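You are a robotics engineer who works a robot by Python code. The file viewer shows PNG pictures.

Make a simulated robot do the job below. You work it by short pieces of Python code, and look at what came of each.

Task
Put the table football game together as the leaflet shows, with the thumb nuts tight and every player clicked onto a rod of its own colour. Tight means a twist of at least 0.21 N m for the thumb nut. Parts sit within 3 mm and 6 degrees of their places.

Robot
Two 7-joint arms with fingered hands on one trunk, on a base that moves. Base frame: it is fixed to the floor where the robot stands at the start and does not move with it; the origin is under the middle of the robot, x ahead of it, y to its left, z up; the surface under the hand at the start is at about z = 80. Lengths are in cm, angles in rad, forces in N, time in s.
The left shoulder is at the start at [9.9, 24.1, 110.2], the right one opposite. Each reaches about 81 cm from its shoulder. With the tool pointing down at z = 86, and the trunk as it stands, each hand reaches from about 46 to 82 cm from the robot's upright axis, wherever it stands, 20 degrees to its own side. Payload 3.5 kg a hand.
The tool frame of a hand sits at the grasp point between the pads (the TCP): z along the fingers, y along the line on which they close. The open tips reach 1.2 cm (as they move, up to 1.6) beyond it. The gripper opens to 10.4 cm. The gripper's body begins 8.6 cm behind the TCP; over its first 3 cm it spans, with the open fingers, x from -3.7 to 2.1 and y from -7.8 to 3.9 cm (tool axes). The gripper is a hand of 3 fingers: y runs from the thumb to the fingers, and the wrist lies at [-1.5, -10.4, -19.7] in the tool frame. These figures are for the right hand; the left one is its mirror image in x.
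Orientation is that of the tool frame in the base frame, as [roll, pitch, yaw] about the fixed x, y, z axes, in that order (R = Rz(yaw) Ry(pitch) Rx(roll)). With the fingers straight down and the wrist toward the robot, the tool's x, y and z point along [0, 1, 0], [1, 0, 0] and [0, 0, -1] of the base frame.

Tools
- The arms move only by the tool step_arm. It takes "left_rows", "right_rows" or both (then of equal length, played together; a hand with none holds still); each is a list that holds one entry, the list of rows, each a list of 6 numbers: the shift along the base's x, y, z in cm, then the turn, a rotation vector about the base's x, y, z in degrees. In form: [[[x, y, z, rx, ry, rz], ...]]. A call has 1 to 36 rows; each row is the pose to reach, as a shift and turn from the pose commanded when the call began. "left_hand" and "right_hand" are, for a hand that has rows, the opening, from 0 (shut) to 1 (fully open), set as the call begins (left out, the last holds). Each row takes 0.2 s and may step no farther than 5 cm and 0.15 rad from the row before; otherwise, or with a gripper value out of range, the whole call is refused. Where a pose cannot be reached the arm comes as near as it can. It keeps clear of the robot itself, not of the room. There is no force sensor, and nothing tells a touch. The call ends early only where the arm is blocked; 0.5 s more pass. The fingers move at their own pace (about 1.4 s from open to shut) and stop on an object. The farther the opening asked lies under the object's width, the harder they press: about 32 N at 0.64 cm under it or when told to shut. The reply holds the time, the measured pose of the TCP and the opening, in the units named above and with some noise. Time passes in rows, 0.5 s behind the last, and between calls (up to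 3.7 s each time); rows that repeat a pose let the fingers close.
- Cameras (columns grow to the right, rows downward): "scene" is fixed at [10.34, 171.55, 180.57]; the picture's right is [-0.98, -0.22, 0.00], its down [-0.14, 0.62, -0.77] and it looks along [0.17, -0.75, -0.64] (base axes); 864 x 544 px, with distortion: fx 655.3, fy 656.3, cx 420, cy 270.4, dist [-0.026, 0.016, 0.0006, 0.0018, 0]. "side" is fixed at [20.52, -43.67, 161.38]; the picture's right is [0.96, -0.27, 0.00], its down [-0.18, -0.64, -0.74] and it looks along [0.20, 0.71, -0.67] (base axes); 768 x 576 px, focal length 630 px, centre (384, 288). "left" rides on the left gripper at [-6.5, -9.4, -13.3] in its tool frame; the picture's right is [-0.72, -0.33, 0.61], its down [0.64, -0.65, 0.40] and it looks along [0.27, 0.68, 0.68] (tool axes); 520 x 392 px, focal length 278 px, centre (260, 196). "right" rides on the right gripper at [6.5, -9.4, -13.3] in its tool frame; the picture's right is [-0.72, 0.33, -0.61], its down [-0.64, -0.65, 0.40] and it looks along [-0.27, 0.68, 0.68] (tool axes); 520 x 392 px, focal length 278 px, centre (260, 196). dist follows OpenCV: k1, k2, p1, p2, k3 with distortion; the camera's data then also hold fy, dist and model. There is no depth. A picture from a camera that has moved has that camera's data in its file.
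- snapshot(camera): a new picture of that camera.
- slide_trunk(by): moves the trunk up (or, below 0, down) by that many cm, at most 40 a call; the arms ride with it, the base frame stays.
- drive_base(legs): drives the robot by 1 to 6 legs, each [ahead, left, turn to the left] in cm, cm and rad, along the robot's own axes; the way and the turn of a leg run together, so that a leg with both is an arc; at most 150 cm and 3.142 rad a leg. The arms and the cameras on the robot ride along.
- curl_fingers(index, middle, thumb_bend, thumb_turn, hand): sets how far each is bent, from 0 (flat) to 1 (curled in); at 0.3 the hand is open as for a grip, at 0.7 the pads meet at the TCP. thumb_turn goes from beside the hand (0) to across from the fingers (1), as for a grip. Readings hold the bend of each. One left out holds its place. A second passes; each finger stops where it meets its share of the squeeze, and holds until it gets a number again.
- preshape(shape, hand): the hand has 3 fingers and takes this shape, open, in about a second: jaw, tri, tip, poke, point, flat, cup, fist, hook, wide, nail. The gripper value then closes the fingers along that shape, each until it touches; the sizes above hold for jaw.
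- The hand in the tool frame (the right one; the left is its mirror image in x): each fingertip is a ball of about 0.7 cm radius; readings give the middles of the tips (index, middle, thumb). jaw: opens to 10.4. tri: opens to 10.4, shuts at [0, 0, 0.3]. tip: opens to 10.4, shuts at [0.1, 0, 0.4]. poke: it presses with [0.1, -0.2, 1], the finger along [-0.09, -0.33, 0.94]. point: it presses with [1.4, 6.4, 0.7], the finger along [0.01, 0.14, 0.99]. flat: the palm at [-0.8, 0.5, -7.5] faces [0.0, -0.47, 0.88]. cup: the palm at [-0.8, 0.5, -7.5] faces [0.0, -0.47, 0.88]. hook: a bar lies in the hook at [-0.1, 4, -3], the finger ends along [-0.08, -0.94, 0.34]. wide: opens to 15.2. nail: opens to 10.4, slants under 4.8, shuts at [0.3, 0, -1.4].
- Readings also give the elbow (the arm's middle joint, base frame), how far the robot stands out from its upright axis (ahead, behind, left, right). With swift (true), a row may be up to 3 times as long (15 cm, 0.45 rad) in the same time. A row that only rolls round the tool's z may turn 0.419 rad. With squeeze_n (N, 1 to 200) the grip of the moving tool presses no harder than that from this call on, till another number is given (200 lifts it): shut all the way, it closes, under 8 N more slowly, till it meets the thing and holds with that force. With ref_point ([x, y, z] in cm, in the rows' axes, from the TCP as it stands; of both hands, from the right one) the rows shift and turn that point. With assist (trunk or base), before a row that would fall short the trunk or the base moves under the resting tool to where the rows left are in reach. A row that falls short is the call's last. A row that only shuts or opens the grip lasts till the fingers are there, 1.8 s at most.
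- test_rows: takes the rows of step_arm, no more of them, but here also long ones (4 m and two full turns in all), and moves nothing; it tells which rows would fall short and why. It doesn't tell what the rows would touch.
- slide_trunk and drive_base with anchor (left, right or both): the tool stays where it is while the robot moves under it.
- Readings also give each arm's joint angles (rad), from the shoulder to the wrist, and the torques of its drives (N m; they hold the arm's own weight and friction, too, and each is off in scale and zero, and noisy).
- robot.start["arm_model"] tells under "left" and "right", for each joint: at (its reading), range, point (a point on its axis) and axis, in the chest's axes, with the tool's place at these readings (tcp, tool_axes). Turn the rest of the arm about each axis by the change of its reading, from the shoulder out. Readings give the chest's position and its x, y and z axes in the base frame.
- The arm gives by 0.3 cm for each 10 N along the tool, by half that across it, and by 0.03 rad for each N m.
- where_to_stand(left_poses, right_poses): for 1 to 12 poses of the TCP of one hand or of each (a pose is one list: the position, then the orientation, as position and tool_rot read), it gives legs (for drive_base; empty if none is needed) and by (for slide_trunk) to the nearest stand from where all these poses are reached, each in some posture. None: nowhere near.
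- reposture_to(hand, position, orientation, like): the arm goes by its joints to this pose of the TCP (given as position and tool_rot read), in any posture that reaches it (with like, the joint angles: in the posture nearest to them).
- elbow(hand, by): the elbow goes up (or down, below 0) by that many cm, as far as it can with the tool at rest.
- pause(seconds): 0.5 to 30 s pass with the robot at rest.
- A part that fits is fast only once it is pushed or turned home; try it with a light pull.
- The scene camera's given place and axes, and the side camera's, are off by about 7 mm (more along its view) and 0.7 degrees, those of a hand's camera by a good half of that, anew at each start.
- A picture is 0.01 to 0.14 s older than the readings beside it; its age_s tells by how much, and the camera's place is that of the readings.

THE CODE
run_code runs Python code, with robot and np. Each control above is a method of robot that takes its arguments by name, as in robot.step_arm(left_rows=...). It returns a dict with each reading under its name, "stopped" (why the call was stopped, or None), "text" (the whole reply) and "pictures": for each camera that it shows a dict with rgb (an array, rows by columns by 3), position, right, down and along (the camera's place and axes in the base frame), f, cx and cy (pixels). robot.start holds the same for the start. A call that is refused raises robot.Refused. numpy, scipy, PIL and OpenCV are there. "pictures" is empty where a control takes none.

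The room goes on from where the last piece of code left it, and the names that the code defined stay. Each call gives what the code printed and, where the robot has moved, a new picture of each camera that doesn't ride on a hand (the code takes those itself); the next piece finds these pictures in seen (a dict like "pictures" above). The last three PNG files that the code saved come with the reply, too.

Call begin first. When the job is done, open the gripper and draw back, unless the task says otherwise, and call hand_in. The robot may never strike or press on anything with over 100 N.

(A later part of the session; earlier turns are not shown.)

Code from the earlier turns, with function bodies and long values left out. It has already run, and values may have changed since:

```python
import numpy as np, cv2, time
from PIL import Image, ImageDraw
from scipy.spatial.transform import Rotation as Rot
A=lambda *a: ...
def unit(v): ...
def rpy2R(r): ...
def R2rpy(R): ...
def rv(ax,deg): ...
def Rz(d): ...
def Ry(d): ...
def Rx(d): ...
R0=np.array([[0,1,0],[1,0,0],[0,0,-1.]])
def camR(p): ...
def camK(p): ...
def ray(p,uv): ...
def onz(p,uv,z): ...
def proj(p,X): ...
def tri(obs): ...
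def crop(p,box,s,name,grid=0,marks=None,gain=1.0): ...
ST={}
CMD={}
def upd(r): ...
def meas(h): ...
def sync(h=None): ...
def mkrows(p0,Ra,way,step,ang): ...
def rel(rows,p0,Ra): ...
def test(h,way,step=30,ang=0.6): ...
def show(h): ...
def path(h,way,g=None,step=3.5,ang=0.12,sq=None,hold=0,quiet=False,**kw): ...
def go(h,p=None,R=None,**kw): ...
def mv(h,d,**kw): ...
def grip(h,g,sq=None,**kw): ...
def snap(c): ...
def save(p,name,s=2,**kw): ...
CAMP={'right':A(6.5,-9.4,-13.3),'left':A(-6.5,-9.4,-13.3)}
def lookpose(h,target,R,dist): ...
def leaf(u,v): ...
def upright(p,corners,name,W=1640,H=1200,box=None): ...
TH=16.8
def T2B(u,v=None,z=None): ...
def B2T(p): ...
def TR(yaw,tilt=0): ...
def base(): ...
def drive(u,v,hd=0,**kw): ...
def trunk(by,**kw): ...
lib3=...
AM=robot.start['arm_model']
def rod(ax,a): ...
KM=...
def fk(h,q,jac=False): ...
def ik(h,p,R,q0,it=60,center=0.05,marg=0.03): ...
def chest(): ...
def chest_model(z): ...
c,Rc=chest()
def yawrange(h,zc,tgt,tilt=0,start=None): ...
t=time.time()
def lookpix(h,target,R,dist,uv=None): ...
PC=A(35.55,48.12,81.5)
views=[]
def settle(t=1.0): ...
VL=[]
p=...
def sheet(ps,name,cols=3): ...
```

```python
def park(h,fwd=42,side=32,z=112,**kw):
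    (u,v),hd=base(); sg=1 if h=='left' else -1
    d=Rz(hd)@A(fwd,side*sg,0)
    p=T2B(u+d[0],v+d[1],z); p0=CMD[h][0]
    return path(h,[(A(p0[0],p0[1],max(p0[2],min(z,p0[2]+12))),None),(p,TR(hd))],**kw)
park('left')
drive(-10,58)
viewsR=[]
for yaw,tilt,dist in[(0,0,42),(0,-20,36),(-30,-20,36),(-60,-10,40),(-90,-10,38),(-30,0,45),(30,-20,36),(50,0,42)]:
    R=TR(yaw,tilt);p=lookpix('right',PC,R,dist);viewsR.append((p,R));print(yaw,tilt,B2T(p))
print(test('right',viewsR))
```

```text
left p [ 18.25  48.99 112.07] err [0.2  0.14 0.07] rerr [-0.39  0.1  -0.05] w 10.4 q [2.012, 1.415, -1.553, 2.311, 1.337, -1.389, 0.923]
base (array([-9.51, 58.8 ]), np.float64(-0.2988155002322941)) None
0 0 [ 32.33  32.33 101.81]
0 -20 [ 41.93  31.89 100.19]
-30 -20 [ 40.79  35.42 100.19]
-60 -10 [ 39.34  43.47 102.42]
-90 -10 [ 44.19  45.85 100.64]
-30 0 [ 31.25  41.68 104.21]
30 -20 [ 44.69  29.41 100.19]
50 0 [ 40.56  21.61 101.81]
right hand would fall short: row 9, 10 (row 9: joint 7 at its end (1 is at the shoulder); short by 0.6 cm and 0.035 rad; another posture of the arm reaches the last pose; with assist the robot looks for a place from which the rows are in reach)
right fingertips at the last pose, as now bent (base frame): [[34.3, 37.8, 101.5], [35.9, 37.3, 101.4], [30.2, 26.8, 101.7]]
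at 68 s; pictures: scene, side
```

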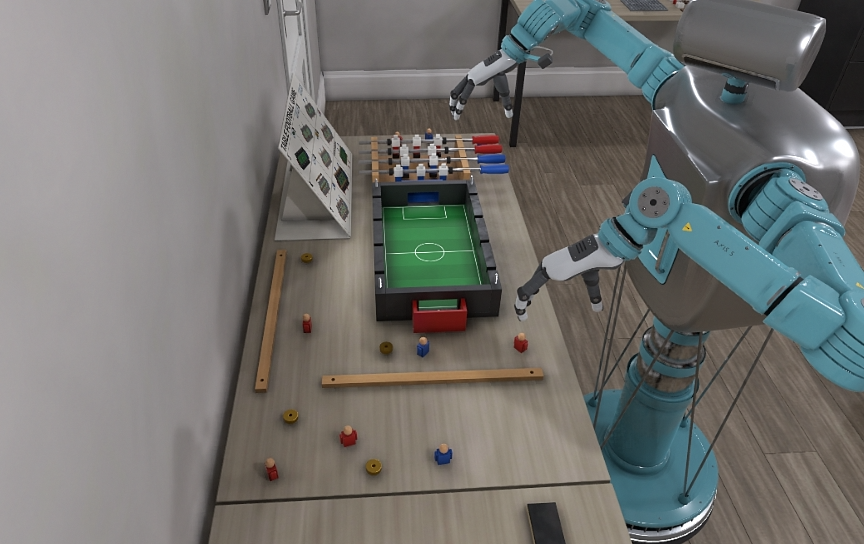

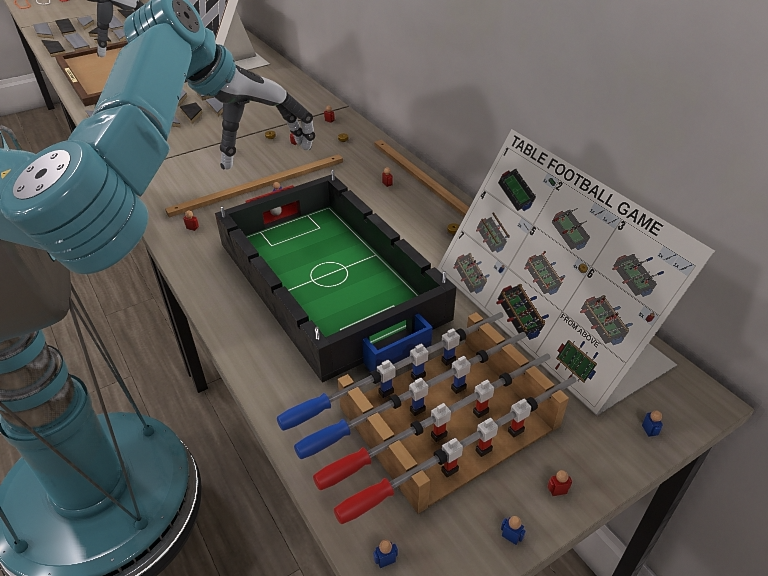

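```python
viewsR=[]
for yaw,tilt,dist in[(0,0,42),(20,-15,37),(0,-20,36),(-30,-20,36),(-60,-10,40),(-90,-10,38),(-30,0,45),(-10,10,46)]:
    R=TR(yaw,tilt);p=lookpix('right',PC,R,dist);viewsR.append((p,R))
t=test('right',viewsR);print(t)
VR=[]
if 'every row' in t:
  for p,R in viewsR:
    r=go('right',p,R); settle(1.5); VR.append(snap('right'))
    if r['stopped']: break
  sheet(VR,'a.png')
```

```text
right hand would fall short: row 9 (row 9: joint 4 at its end (1 is at the shoulder); short by 5.4 cm and 0.262 rad; the last pose is in reach with the trunk moved by 15.0 cm; with assist the robot looks for a place from which the rows are in reach)
right fingertips at the last pose, as now bent (base frame): [[19.9, 43.5, 102.2], [20.2, 41.9, 102.1], [8.4, 41.6, 100.4]]
at 71 s; pictures: scene, side
```

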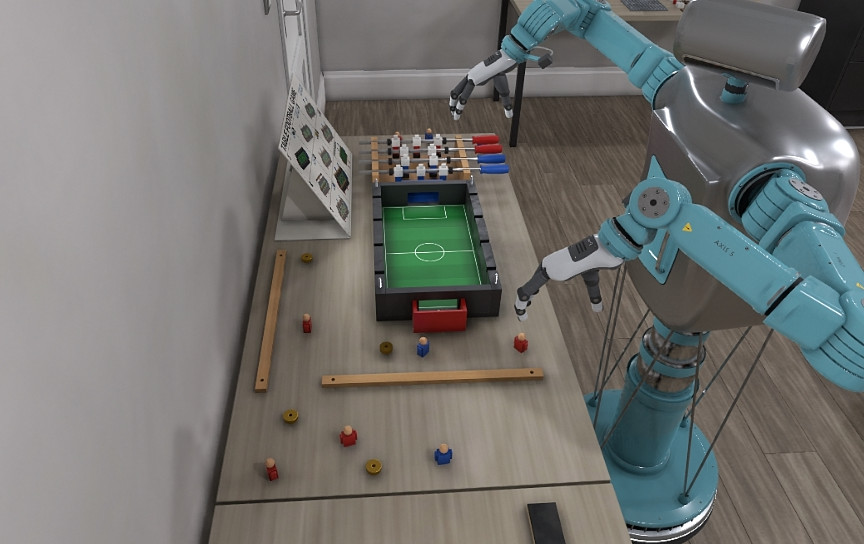

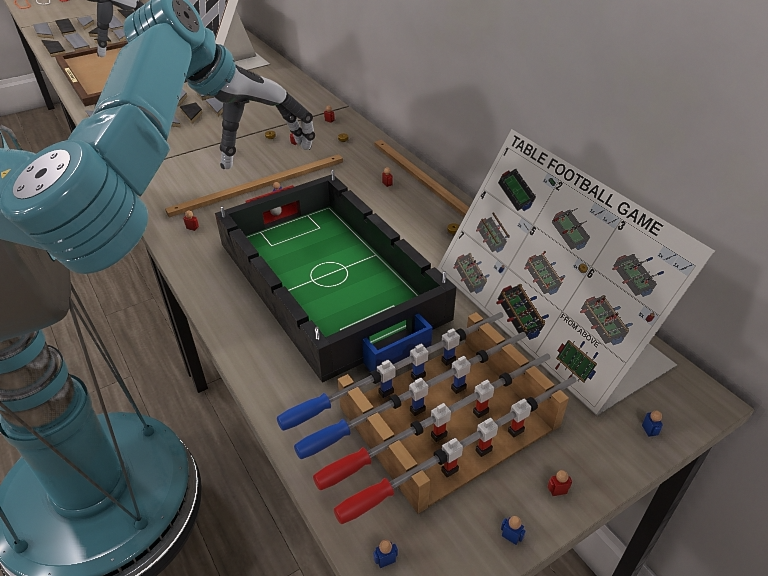

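```python
VR=[]
for p,R in viewsR[:7]:
    r=go('right',p,R); settle(1.5); VR.append(snap('right'))
    if r['stopped']: break
R=TR(-50,0);r=go('right',T2B(45,30,103),R); settle(1.5); VR.append(snap('right'))
sheet(VR,'a.png')
```

```text
right p [ 21.55  40.35 101.99] err [-0.06  0.06  0.18] rerr [ 0.08 -0.25 -0.12] w 9.64 q [1.847, 1.265, -1.796, 2.433, -2.215, 1.262, -1.852]
right p [ 31.3   40.05 100.66] err [-0.15 -0.23  0.14] rerr [0.39 0.06 0.11] w 9.64 q [1.859, 1.014, -1.817, 1.733, -1.635, 1.1, -2.749]
right p [ 30.81  42.43 100.26] err [-0.12 -0.22  0.07] rerr [-0.04  0.14  0.11] w 9.64 q [1.868, 0.892, -1.84, 1.696, -1.688, 1.23, -2.309]
right p [ 28.72  45.62 100.19] err [-0.09 -0.08  0.  ] rerr [ 0.14 -0.41 -0.02] w 9.64 q [1.897, 0.799, -1.878, 1.785, -1.759, 1.368, -1.609]
right p [ 25.04  52.7  102.5 ] err [-0.06 -0.29  0.08] rerr [ 0.05 -0.36 -0.16] w 9.64 q [1.97, 0.473, -1.881, 1.808, -1.705, 1.67, -0.799]
right p [ 29.14  56.61 100.65] err [ 0.09 -0.05  0.01] rerr [ 0.03  0.13 -0.07] w 9.64 q [1.861, 0.223, -1.864, 1.306, -1.573, 1.78, -0.539]
right p [ 18.05  48.56 104.07] err [ 0.18 -0.37 -0.14] rerr [-0.1  -0.19 -0.02] w 9.64 q [2.084, 0.642, -1.944, 2.367, -1.953, 1.649, -0.916]
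right p [ 34.29  41.52 102.81] err [-0.12 -0.21 -0.19] rerr [0.11 0.17 0.15] w 9.64 q [1.998, 0.745, -2.005, 1.792, -1.998, 1.52, -1.204]
at 98 s; pictures: scene, side, a.png
```

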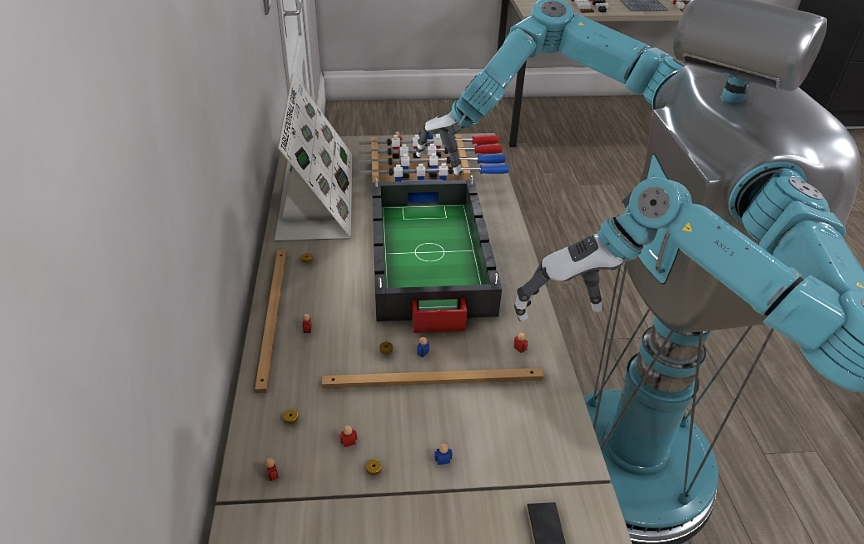

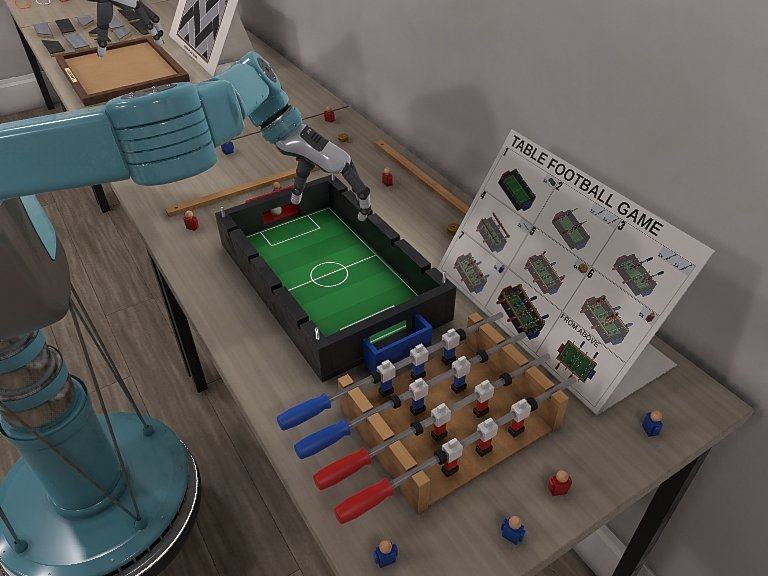

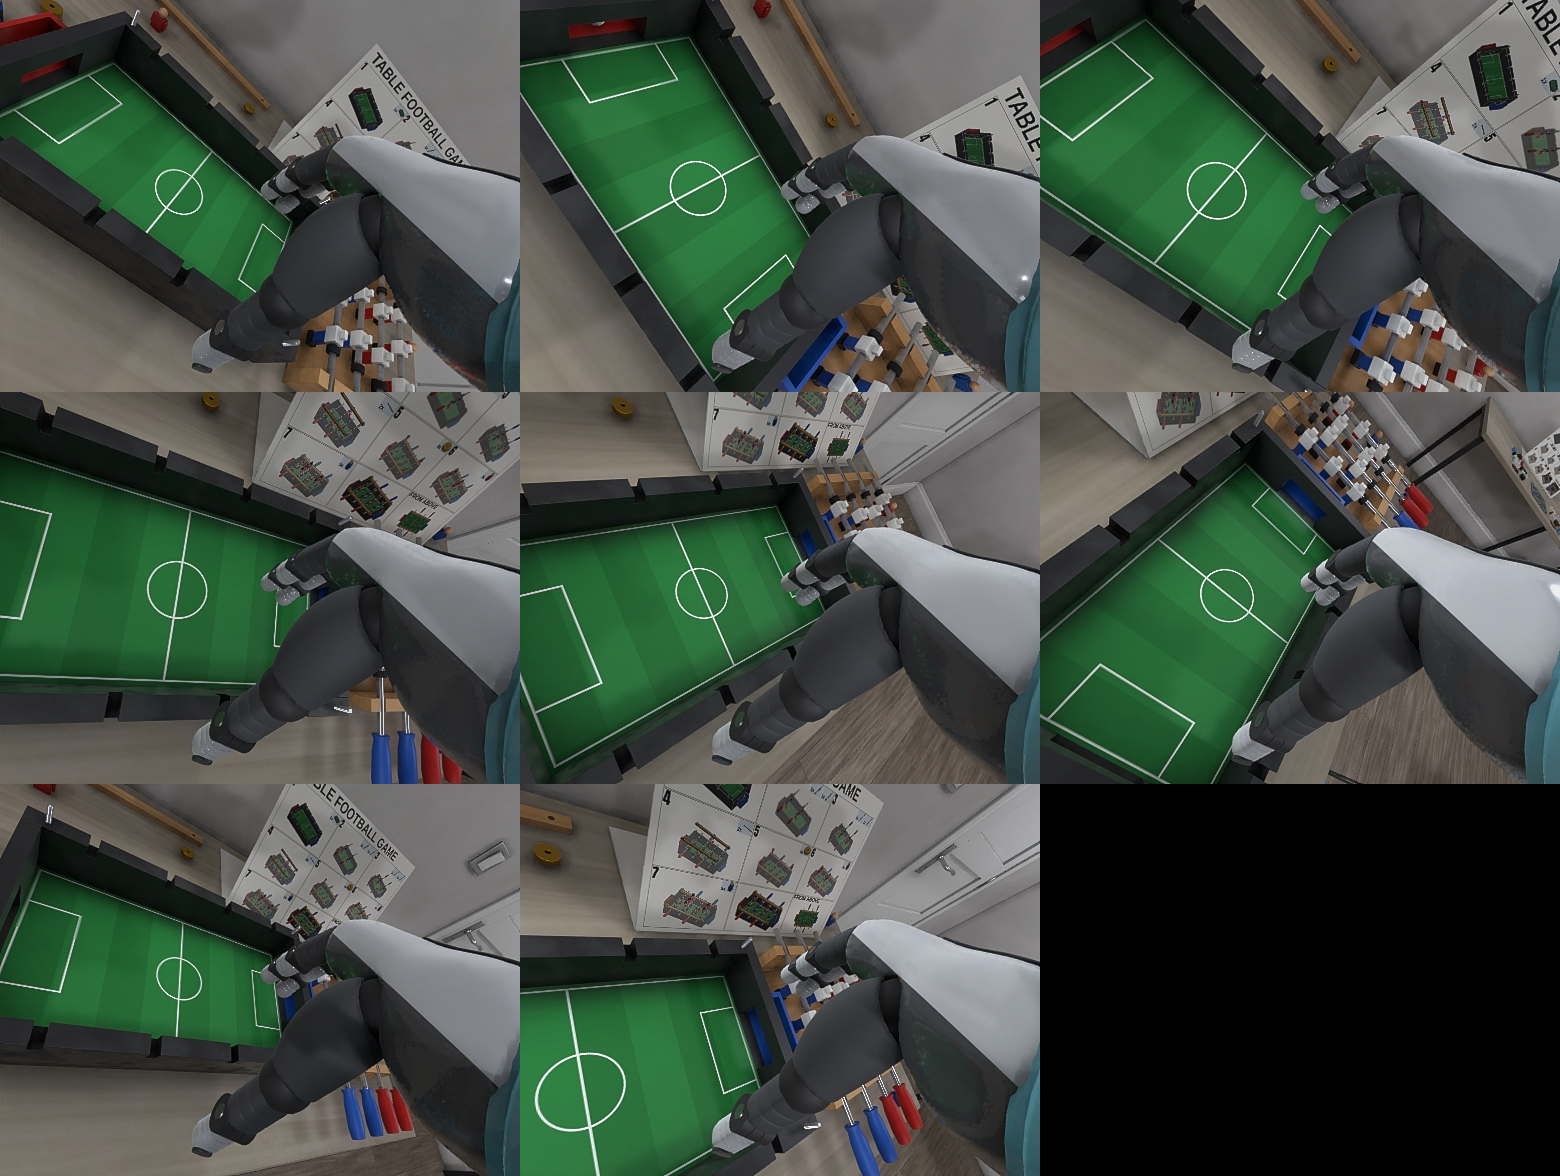

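```python
from scipy import ndimage as ndi
from scipy.optimize import least_squares
def ridge(p,sig=1.2):
    im=p['rgb'].astype(float); g=(im[...,0]+im[...,2])/2
    G=lambda o: ndi.gaussian_filter(g,sig,order=o)
    gx,gy,gxx,gyy,gxy=G((0,1)),G((1,0)),G((0,2)),G((2,0)),G((1,1))
    lam=(gxx+gyy)/2-np.sqrt(((gxx-gyy)/2)**2+gxy**2); lam2=gxx+gyy-lam
    ang=0.5*np.arctan2(2*gxy,gxx-gyy)+np.pi/2; nx,ny=np.cos(ang),np.sin(ang)
    t=-(gx*nx+gy*ny)/np.minimum(lam,-1e-6)
    ok=(lam<-5)&(np.abs(t*nx)<=.5)&(np.abs(t*ny)<=.5)&(np.abs(lam2)<0.2*np.abs(lam))
    y,x=np.nonzero(ok); H,W=g.shape
    green=(im[...,1]>1.35*im[...,0]+3)&(im[...,1]>1.3*im[...,2])&(im[...,1]>45)
    k=np.ones(len(x),bool)
    for s in(-4.5,4.5):
        xx=np.clip(np.round(x+s*nx[y,x]).astype(int),0,W-1);yy=np.clip(np.round(y+s*ny[y,x]).astype(int),0,H-1);k&=green[yy,xx]
    k&=(x>4)&(x<W-5)&(y>4)&(y<H-5)
    x,y=x[k],y[k]
    return np.c_[x+(t*nx)[y,x],y+(t*ny)[y,x]]
def norm_pts(p,uv):
    d=p.get('dist',None)
    n=cv2.undistortPoints(np.array(uv,float)[:,None],camK(p),None if d is None else np.array(d,float))[:,0]
    return np.c_[n,np.ones(len(n))]
def backz(o,M,n,z):
    d=n@M; return o+d*((z-o[2])/d[:,2])[:,None]
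S1=dict(seen['scene']);D1=dict(seen['side'])
for p in VL+VR+[S1,D1]: p['rp']=ridge(p); p['rn']=norm_pts(p,p['rp'])
print([len(p['rp']) for p in VL+VR+[S1,D1]])
im=Image.new('RGB',(1000,600));d=ImageDraw.Draw(im)
for i,p in enumerate(VL+VR+[S1,D1]):
    X=B2T(backz(A(p['position']),camR(p),p['rn'],81.5))
    for x in X: d.point((500-(x[1]-36)*20,300-(x[0]-48)*20),fill=(255,80,80) if i<8 else (80,255,80) if i<16 else (255,255,255))
im.save('a.png')
```

```text
[590, 1079, 805, 1010, 1143, 576, 1026, 574, 539, 661, 996, 683, 780, 912, 528, 653, 209, 224]
at 98 s; pictures: a.png
```

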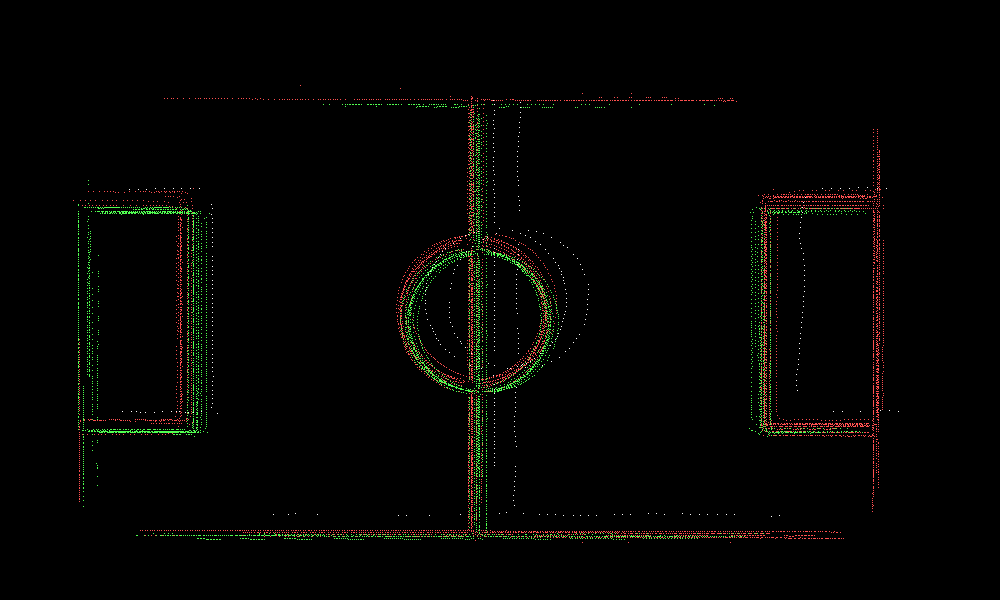

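```python
def corr(p,c):
    M=camR(p); return A(p['position'])+M.T@c[:3], Rot.from_rotvec(c[3:6]).as_matrix()@M
def pitchres(o,M,n,B,dm):
    X=backz(o,M,n,B[2]); dist=np.linalg.norm(X-o,axis=1)
    L=(X-B[:3])@Rz(B[3]); x,y=L[:,0],L[:,1]; a,b,c,d,r,r2=dm
    big=lambda cond: np.where(cond,0,100)
    c_=np.stack([np.abs(x)-a,np.abs(y)-b,y,(np.abs(x)-c)+big(np.abs(y)>d-.3),(np.abs(y)-d)+big(np.abs(x)<c+.3),(np.hypot(x/r,y/r2)-1)*r])
    e=c_[np.abs(c_).argmin(0),np.arange(len(x))]
    return e*35/dist
def resall(x):
    B=x[:4];dm=x[4:10];out=[]
    for V,c in((VL,x[10:16]),(VR,x[16:22])):
        for p in V: out.append(pitchres(*corr(p,c),p['rn'][::2],B,dm))
    return np.concatenate(out)
x0=np.r_[T2B(47.2,37.1,81.5),TH,10.8,19.8,5.6,14.2,3.6,3.6,np.zeros(12)]
for fs in(.5,.1,.04):
    s=least_squares(resall,x0,loss='cauchy',f_scale=fs,x_scale=np.r_[np.ones(10),[1,1,1,.02,.02,.02]*2]);x0=s.x
print(x0[:10].round(3).tolist(),B2T(x0[:3]));print(x0[10:13],np.degrees(x0[13:16]),x0[16:19],np.degrees(x0[19:22]),np.median(np.abs(s.fun)))
XC=x0.copy()
for V,c in((VL,XC[10:16]),(VR,XC[16:22])):
    for p in V:
        o,M=corr(p,c)
        s=least_squares(lambda b:pitchres(o,M,p['rn'],b,XC[4:10]),XC[:4],loss='cauchy',f_scale=.04)
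        print((s.x-XC[:4]).round(3),np.median(np.abs(s.fun)).round(3))
```

```text
[34.52, 49.098, 81.973, 16.58, 10.743, 19.657, 5.551, 14.193, 3.516, 3.542] [47.24 37.03 81.97]
[ 0.15 -0.29  0.42] [ 0.29 -0.24 -0.16] [ 0.15 -0.28 -0.48] [-0.26 -0.36 -0.29] 0.03108404212384177
[-0.07  0.01 -0.02 -0.05] 0.011
[-0.02  0.06  0.07  0.03] 0.008
[0.02 0.01 0.02 0.02] 0.011
[ 0.    0.02 -0.04 -0.09] 0.01
[ 0.02 -0.12  0.08 -0.01] 0.01
[ 0.01 -0.03  0.09 -0.04] 0.013
[-0.   -0.07 -0.01  0.02] 0.007
[-0.01 -0.02  0.03  0.06] 0.014
[-0.01 -0.04  0.01 -0.04] 0.01
[ 0.03 -0.13 -0.05 -0.  ] 0.012
[ 0.04  0.13 -0.06 -0.07] 0.01
[-0.04  0.05  0.09 -0.01] 0.014
[ 0.05 -0.02  0.    0.1 ] 0.013
[-0.06  0.1   0.07  0.02] 0.011
[ 0.11  0.02 -0.04  0.07] 0.009
[-0.01  0.    0.07  0.03] 0.017
at 98 s; pictures: none, as the robot has not moved
```

```python
MOUNT={}
for h,V,c in(('left',VL,XC[10:16]),('right',VR,XC[16:22])):
    ts=np.array([p['tcp'][1].T@(p['position']-p['tcp'][0]) for p in V]);Rs=Rot.from_matrix([camR(p)@p['tcp'][1] for p in V]).mean().as_matrix()
    print(h,ts.mean(0),ts.std(0));MOUNT[h]=(ts.mean(0),Rs);print(Rs.round(4).tolist())
    for p in V:
        o,M=corr(p,c)
        def f(z): return pitchres(o+z[:3],M@Rot.from_rotvec(z[3:]).as_matrix().T,p['rn'],XC[:4],XC[4:10])
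        s=least_squares(f,np.zeros(6),loss='cauchy',f_scale=.03,x_scale=[1,1,1,.03,.03,.03])
        # displacement at the tcp implied
        pt=p['tcp'][0]; dv=s.x[:3]+np.cross(s.x[3:],pt-o)
        Rt=camR(p).T@Rs; pc=p['position']-Rt@MOUNT[h][0]
        print('vis-cam',dv,np.degrees(s.x[3:]),' tcp-cam',pt-pc,np.degrees(Rot.from_matrix(p['tcp'][1]@Rt.T).as_rotvec()))
```

```text
left [ -6.48  -9.44 -13.14] [0.09 0.03 0.07]
[[-0.7192, -0.3261, 0.6136], [0.6409, -0.6525, 0.4044], [0.2685, 0.684, 0.6782]]
vis-cam [-0.02 -0.07 -0.05] [ 0.09 -0.25  0.09]  tcp-cam [ 0.    0.08 -0.05] [ 0.01 -0.15  0.02]
vis-cam [-0.09 -0.18 -0.08] [ 0.34 -0.35 -0.01]  tcp-cam [ 0.04 -0.09  0.  ] [-0.   -0.01 -0.15]
vis-cam [-0.11 -0.11 -0.05] [ 0.32 -0.28 -0.01]  tcp-cam [-0.07  0.03 -0.02] [-0.07 -0.01 -0.08]
vis-cam [-0.13 -0.07 -0.01] [ 0.09 -0.39  0.1 ]  tcp-cam [ 0.04 -0.01  0.15] [ 0.08 -0.03  0.09]
vis-cam [ 0.03  0.05 -0.13] [0.2  0.14 0.01]  tcp-cam [ 0.11  0.07 -0.09] [-0.08  0.06  0.06]
vis-cam [-0.12 -0.04 -0.21] [ 0.17 -0.35  0.05]  tcp-cam [-0.07  0.02  0.  ] [-0.03  0.05  0.1 ]
vis-cam [-0.06 -0.07  0.05] [ 0.37 -0.21 -0.01]  tcp-cam [-0.01 -0.03  0.07] [ 0.09 -0.02 -0.02]
vis-cam [ 0.05 -0.    0.02] [ 0.07  0.14 -0.01]  tcp-cam [ 0.05  0.05 -0.06] [-0.09  0.15 -0.06]
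right [  6.49  -9.47 -13.3 ] [0.13 0.1  0.05]
[[-0.7202, 0.326, -0.6124], [-0.6399, -0.6534, 0.4046], [-0.2683, 0.6832, 0.6791]]
vis-cam [-0.01  0.02 -0.04] [ 0.04 -0.1   0.04]  tcp-cam [0.02 0.07 0.04] [ 0.03 -0.01 -0.05]
vis-cam [-0.04  0.02 -0.03] [ 0.29 -0.09  0.07]  tcp-cam [-0.14  0.1   0.05] [-0.01 -0.09 -0.04]
vis-cam [ 0.02 -0.24  0.01] [0.26 0.14 0.1 ]  tcp-cam [-0.06 -0.21  0.09] [0.02 0.02 0.03]
vis-cam [ 0.08 -0.08 -0.08] [0.07 0.11 0.02]  tcp-cam [-0.   -0.01 -0.02] [-0.06 -0.08  0.05]
vis-cam [-0.1   0.06 -0.04] [-0.05 -0.14 -0.11]  tcp-cam [-0.08 -0.03  0.02] [ 0.06 -0.01 -0.02]
vis-cam [ 0.09 -0.12 -0.05] [ 0.08  0.08 -0.03]  tcp-cam [ 0.21 -0.14 -0.12] [0.03 0.08 0.07]
vis-cam [-0.05 -0.01  0.1 ] [ 0.01  0.16 -0.05]  tcp-cam [-0.01 -0.11  0.03] [ 0.14  0.08 -0.1 ]
vis-cam [ 0.04  0.   -0.06] [-0.01  0.09 -0.03]  tcp-cam [-0.02  0.01 -0.07] [-0.04 -0.01  0.08]
at 98 s; pictures: none, as the robot has not moved
```

```python
CC={'left':XC[10:16].copy(),'right':XC[16:22].copy()}
def fix(p):
    h=p['cam'];t,Rs=MOUNT[h];q=dict(p)
    raw=p.get('raw',dict(position=p['position'],right=p['right'],down=p['down'],along=p['along']));q['raw']=raw
    Rc=camR(raw).T@Rs; pc=raw['position']-Rc@t
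    pt,Rt=p['tcp']
    R=Rot.from_matrix([Rc,Rt]).mean().as_matrix(); pos=(pc+pt)/2
    q['hand']=(pos,R)
    M=Rs@R.T;o=pos+R@t;c=CC[h]
    o=o+M.T@c[:3];M=Rot.from_rotvec(c[3:]).as_matrix()@M
    q['position']=o;q['right'],q['down'],q['along']=M
    return q
def look(h,wait=1.0):
    if wait: settle(wait)
    return fix(snap(h))
VL=[fix(p) for p in VL];VR=[fix(p) for p in VR]
BOX=XC[:4].copy()
def X2B(x,y=None,z=None):
    q=np.array(x,float) if y is None else A(x,y,z)
    return q@Rz(BOX[3]).T+A(BOX[0],BOX[1],0)
def B2X(p): return (np.array(p,float)-A(BOX[0],BOX[1],0))@Rz(BOX[3])
def ortho(p,xr,yr,z,s,F=None,gain=1.0,grid=1):
    F=F or X2B
    xs=np.arange(xr[1],xr[0],-1/s);ys=np.arange(yr[1],yr[0],-1/s)
    Y,X=np.meshgrid(ys,xs);P=F(np.c_[X.ravel(),Y.ravel(),np.full(X.size,z)])
    uv=proj(p,P).astype(np.float32).reshape(X.shape+(2,))
    im=cv2.remap(p['rgb'],uv[...,0],uv[...,1],cv2.INTER_CUBIC)
    if gain!=1: im=(255*(im/255.)**(1/gain)).astype(np.uint8)
    im=Image.fromarray(im);d=ImageDraw.Draw(im)
    if grid:
        for x in np.arange(np.ceil(xr[0]/grid)*grid,xr[1],grid):
            r=(xr[1]-x)*s;d.line([(0,r),(6,r)],fill=(255,255,0));d.text((8,r-5),f'{x:g}',fill=(255,255,0))
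        for y in np.arange(np.ceil(yr[0]/grid)*grid,yr[1],grid):
            c=(yr[1]-y)*s;d.line([(c,0),(c,6)],fill=(255,255,0));d.text((c-4,8),f'{y:g}',fill=(255,255,0))
    return im
def stack(ims,name,cols=1):
    W=max(i.size[0] for i in ims);H=max(i.size[1] for i in ims);n=len(ims)
    o=Image.new('RGB',(W*cols,H*((n+cols-1)//cols)))
    for k,i in enumerate(ims): o.paste(i,(k%cols*W,k//cols*H))
    o.save(name)
stack([ortho(p,(8,17),(-24,24),89.5,30,gain=1.8) for p in(VR[0],VR[3],VR[4],VL[7],VL[4])],'a.png')
stack([crop(p,(proj(p,X)[0]-30,proj(p,X)[1]-30,proj(p,X)[0]+30,proj(p,X)[1]+30),7,None,marks=proj(p,X),gain=1.3) for p,X in [(VR[0],A(*VR[0]['tips'][0])@VR[0]['hand'][1].T+VR[0]['hand'][0]),(VR[0],A(*VR[0]['tips'][2])@VR[0]['hand'][1].T+VR[0]['hand'][0]),(VL[0],A(*VL[0]['tips'][0])@VL[0]['hand'][1].T+VL[0]['hand'][0]),(VL[0],A(*VL[0]['tips'][2])@VL[0]['hand'][1].T+VL[0]['hand'][0])]],'b.png',4)
```

```text
at 98 s; pictures: a.png, b.png
```

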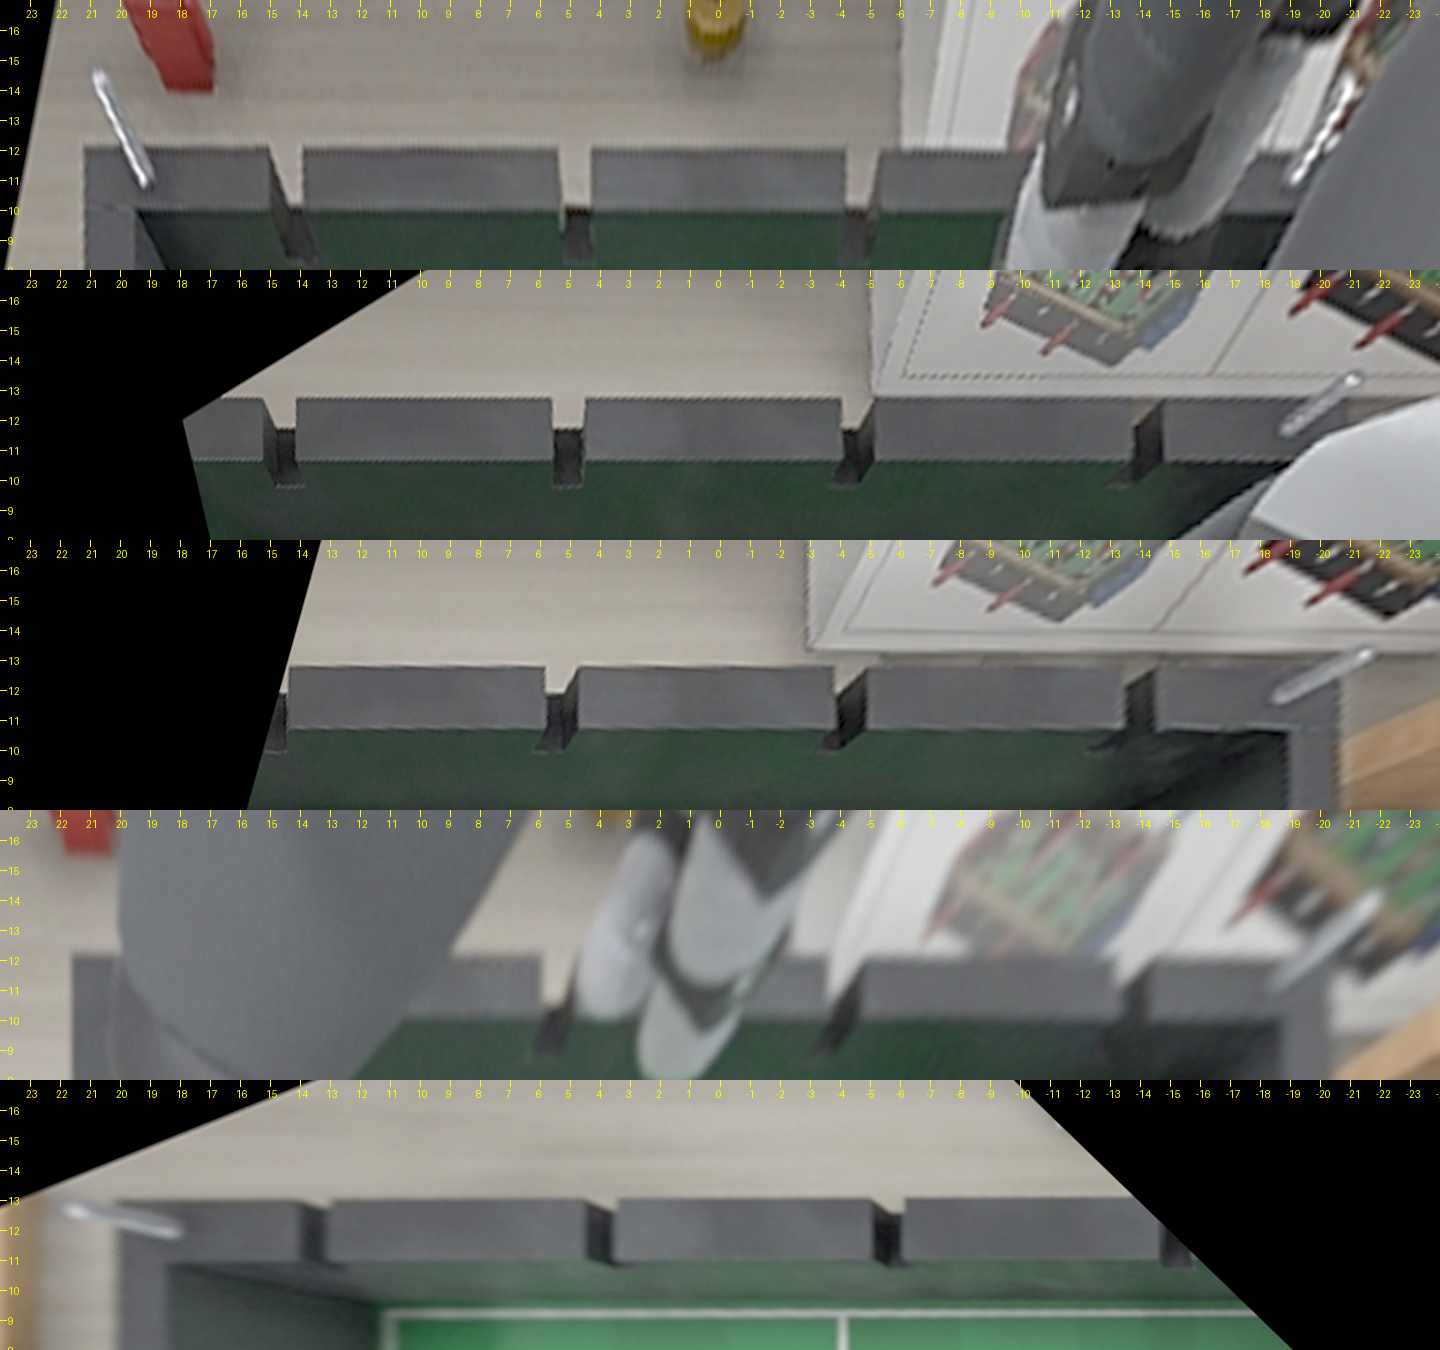

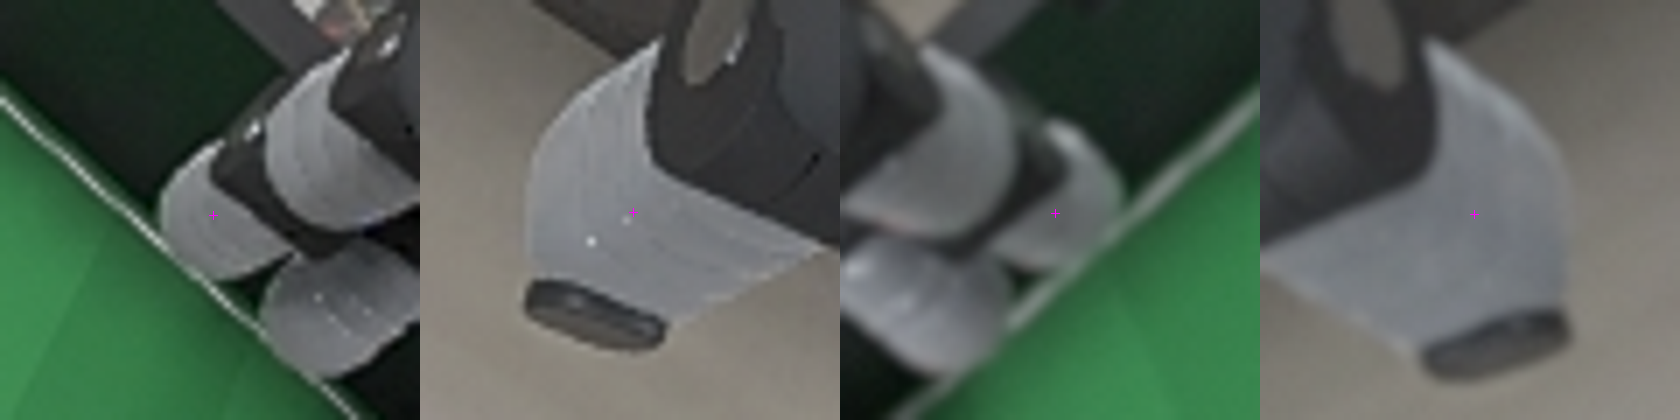

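```python
def otri(obs,z,F=None):
    F=F or X2B
    X,e=tri([(p,proj(p,F(A(x,y,z)))) for p,x,y in obs]); return B2X(X) if F is X2B else X,e
print(otri([(VR[0],12.1,5.4),(VR[3],12.78,5.6),(VR[4],12.8,5.8),(VL[7],12.15,5.9),(VL[4],13.05,4.5)],89.5))
print(otri([(VR[0],10.05,4.25),(VR[3],10.65,4.5),(VR[4],10.7,4.7),(VL[4],10.98,3.45)],89.5))
print(otri([(VR[0],11.05,19.1),(VL[4],11.95,18.1)],89.5),otri([(VR[0],14.45,20.7),(VL[4],12.65,21.7)],89.5))
print(otri([(VR[3],11.7,-19.0),(VR[4],11.75,-18.75),(VR[0],11.1,-19.2)],89.5),otri([(VR[3],13.35,-21.25),(VR[4],13.2,-21.65),(VL[7],14.05,-21.9)],89.5))
ZW=88.45
stack([ortho(p,(9,17),(-24,24),ZW,30,gain=1.8) for p in(VR[0],VR[4],VL[4])]+[ortho(p,(-17,-9),(-24,24),ZW,30,gain=1.8) for p in(VR[6],VL[7],VL[3])],'a.png')
```

```text
(array([13.48,  5.5 , 88.45]), array([0.06, 0.1 , 0.06, 0.07, 0.07]))
(array([11.29,  4.35, 88.51]), array([0.04, 0.09, 0.03, 0.06]))
(array([12.32, 19.69, 88.47]), array([0.09, 0.09])) (array([12.21, 19.6 , 90.94]), array([0.07, 0.07]))
(array([ 12.37, -19.93,  88.54]), array([0.03, 0.02, 0.03])) (array([ 12.23, -19.75,  90.96]), array([0.01, 0.02, 0.01]))
at 98 s; pictures: a.png
```

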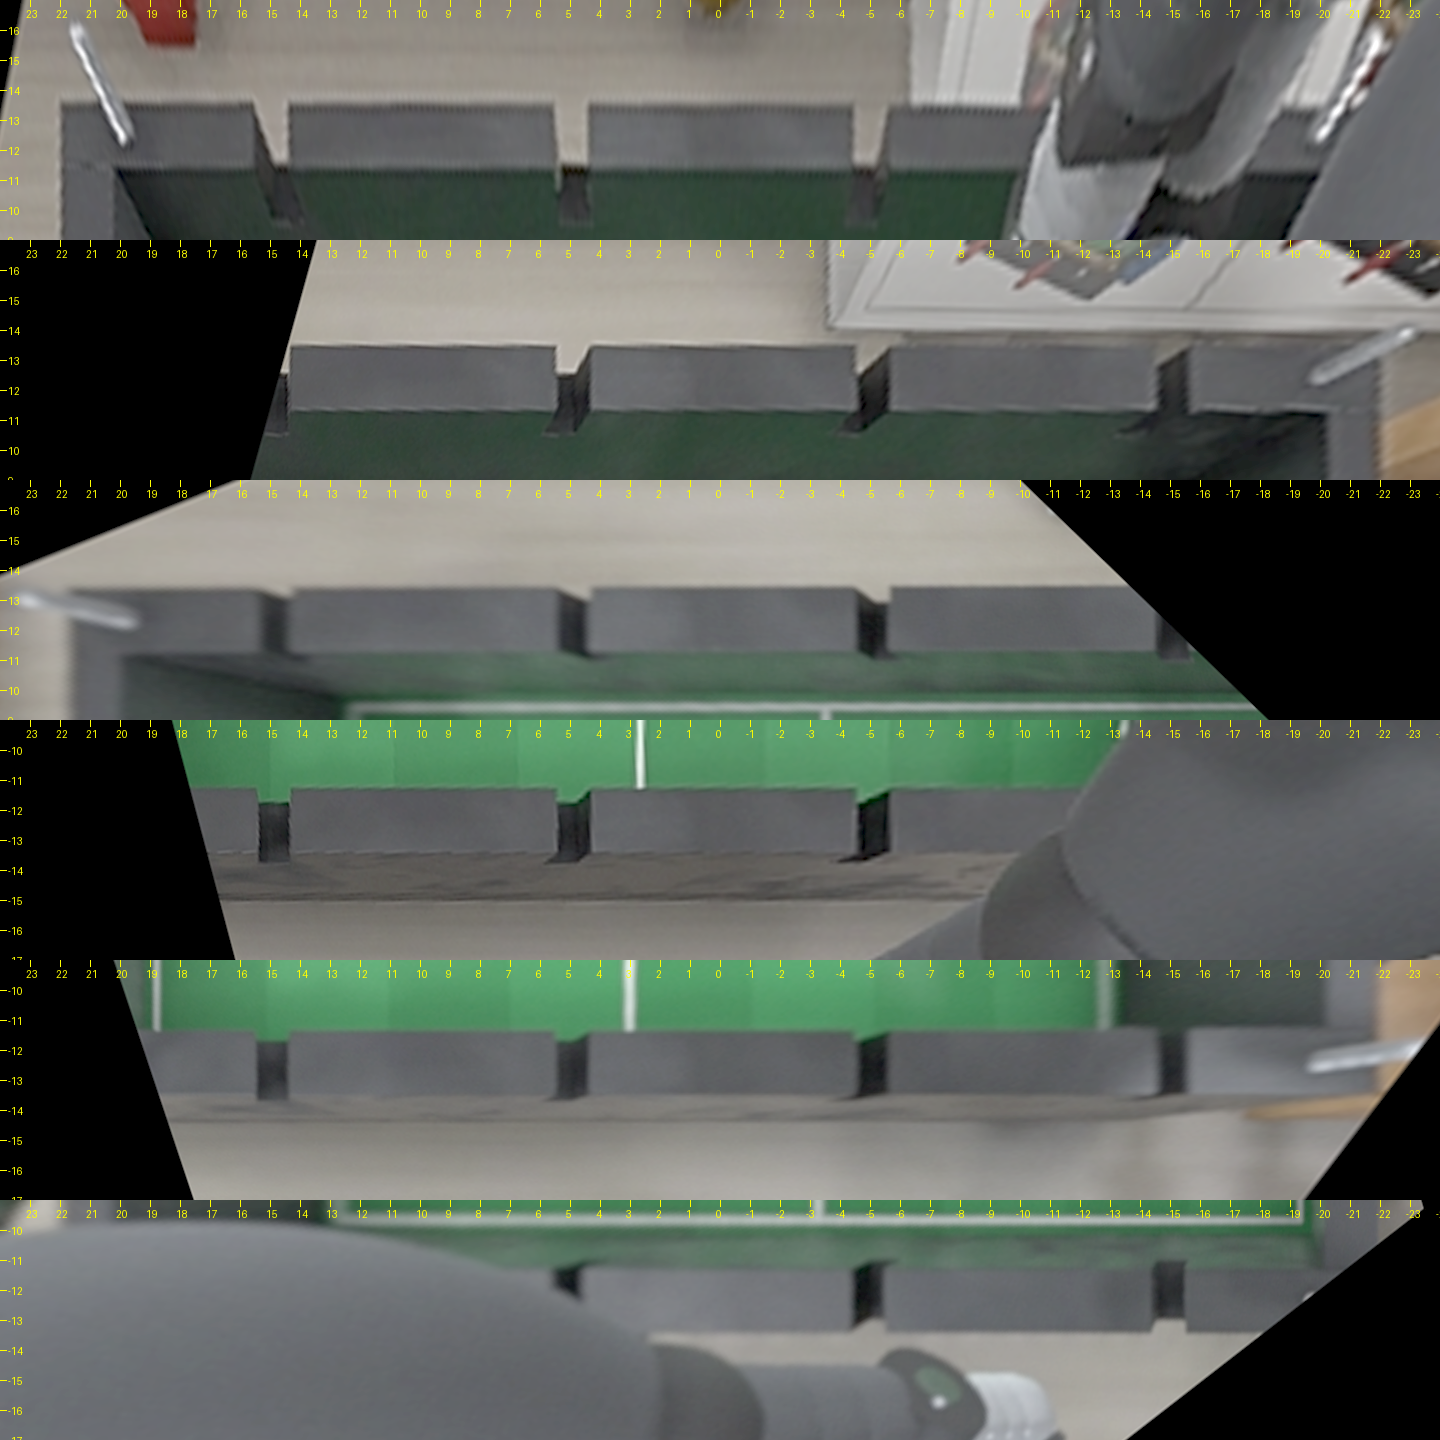

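```python
park('right',fwd=45,side=25)
drive(-14,14)
vs=[(T2B(40,-4,106),TR(-20,-20)),(T2B(44,2,104),TR(-90,-15)),(T2B(36,-2,106),TR(-60,-20)),(T2B(38,-12,106),TR(20,-20))]
t=test('right',vs);print(t)
RK=[]
if 'every row' in t:
  for p,R in vs:
    go('right',p,R);RK.append(look('right',1.5))
  sheet(RK,'a.png',2)
```

```text
right p [ 24.2   42.19 111.93] err [ 0.06 -0.18 -0.07] rerr [-0.11 -0.43 -0.22] w 9.64 q [2.288, 1.121, -1.904, 2.262, -1.834, 1.306, -1.958]
base (array([-13.71,  13.73]), np.float64(-0.06963238217996448)) None
every row is in reach
right fingertips at the last pose, as now bent (base frame): [[43.8, 3.1, 103.7], [44.8, 1.8, 103.6], [35.3, -3.9, 108.0]]
right p [ 39.42   7.73 105.93] err [-0.03 -0.   -0.07] rerr [ 0.01  0.2  -0.17] w 9.64 q [2.028, 0.593, -1.894, 1.566, -1.567, 1.37, -1.831]
right p [ 41.61  14.38 104.  ] err [ 0.07 -0.25  0.  ] rerr [ 0.13 -0.26 -0.18] w 9.64 q [1.927, 0.148, -1.948, 1.058, -1.447, 1.691, -0.728]
right p [ 35.03   8.34 106.03] err [-0.01 -0.15  0.03] rerr [-0.05 -0.22 -0.05] w 9.64 q [2.086, 0.538, -1.948, 1.712, -1.499, 1.534, -0.984]
right p [ 39.96  -0.52 105.89] err [ 0.11 -0.02 -0.11] rerr [ 0.1  -0.03 -0.18] w 9.64 q [1.981, 0.862, -1.847, 1.625, -1.494, 1.244, -2.733]
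at 122 s; pictures: scene, side, a.png
```

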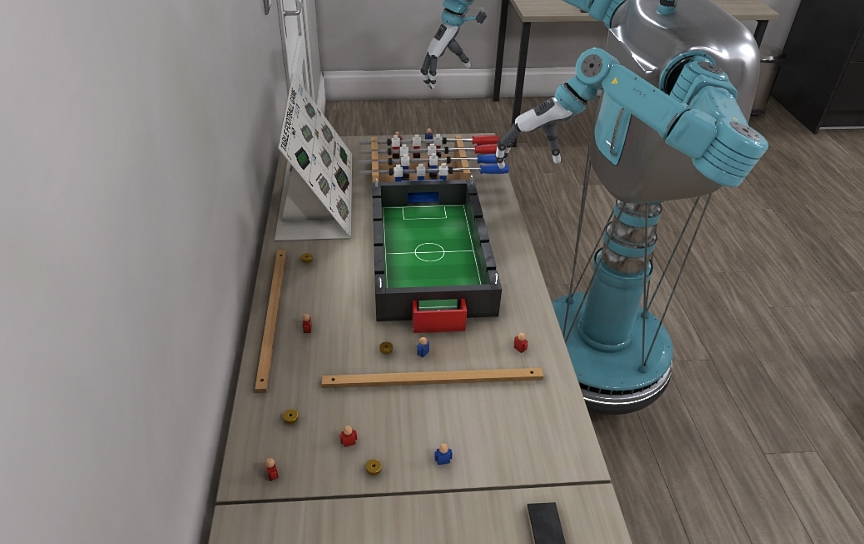

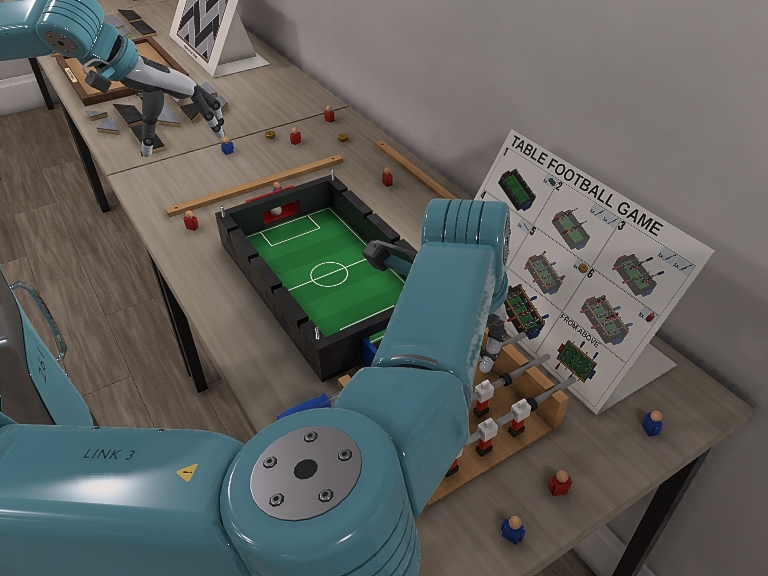

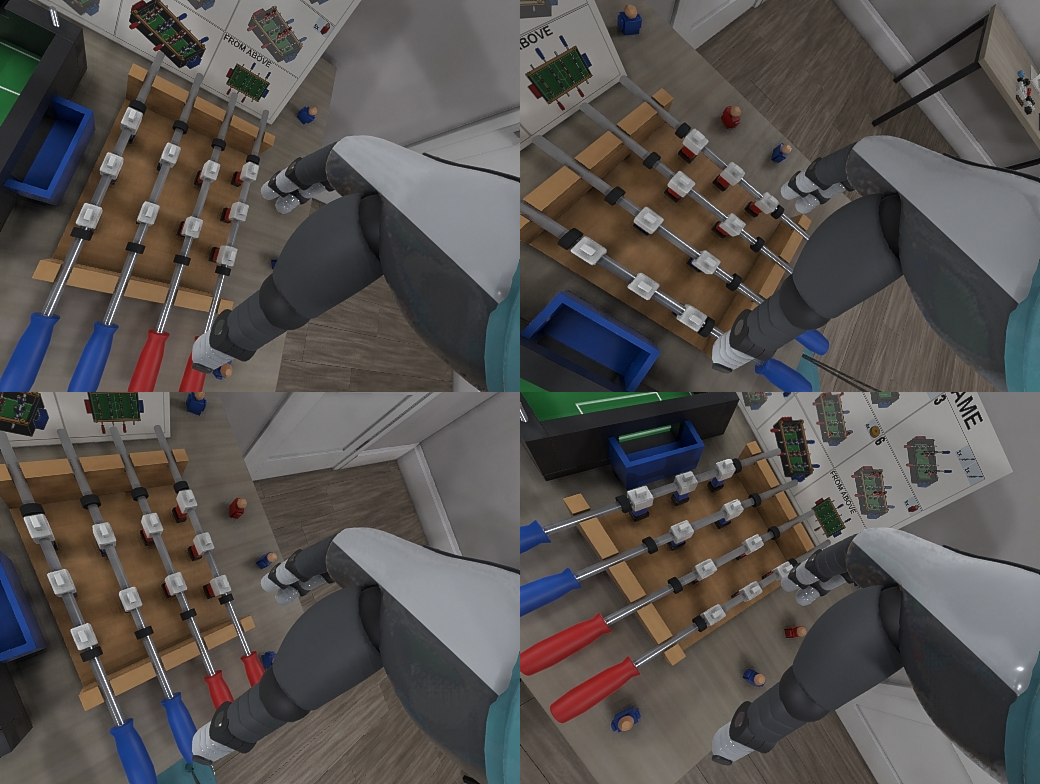

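```python
stack([ortho(p,(-28,22),(-52,-26),87.5,16,gain=1.3,grid=2) for p in RK],'a.png',4)
crop(RK[0],(60,80,280,300),5,'b.png',gain=1.2)
```

```text
at 122 s; pictures: a.png, b.png
```

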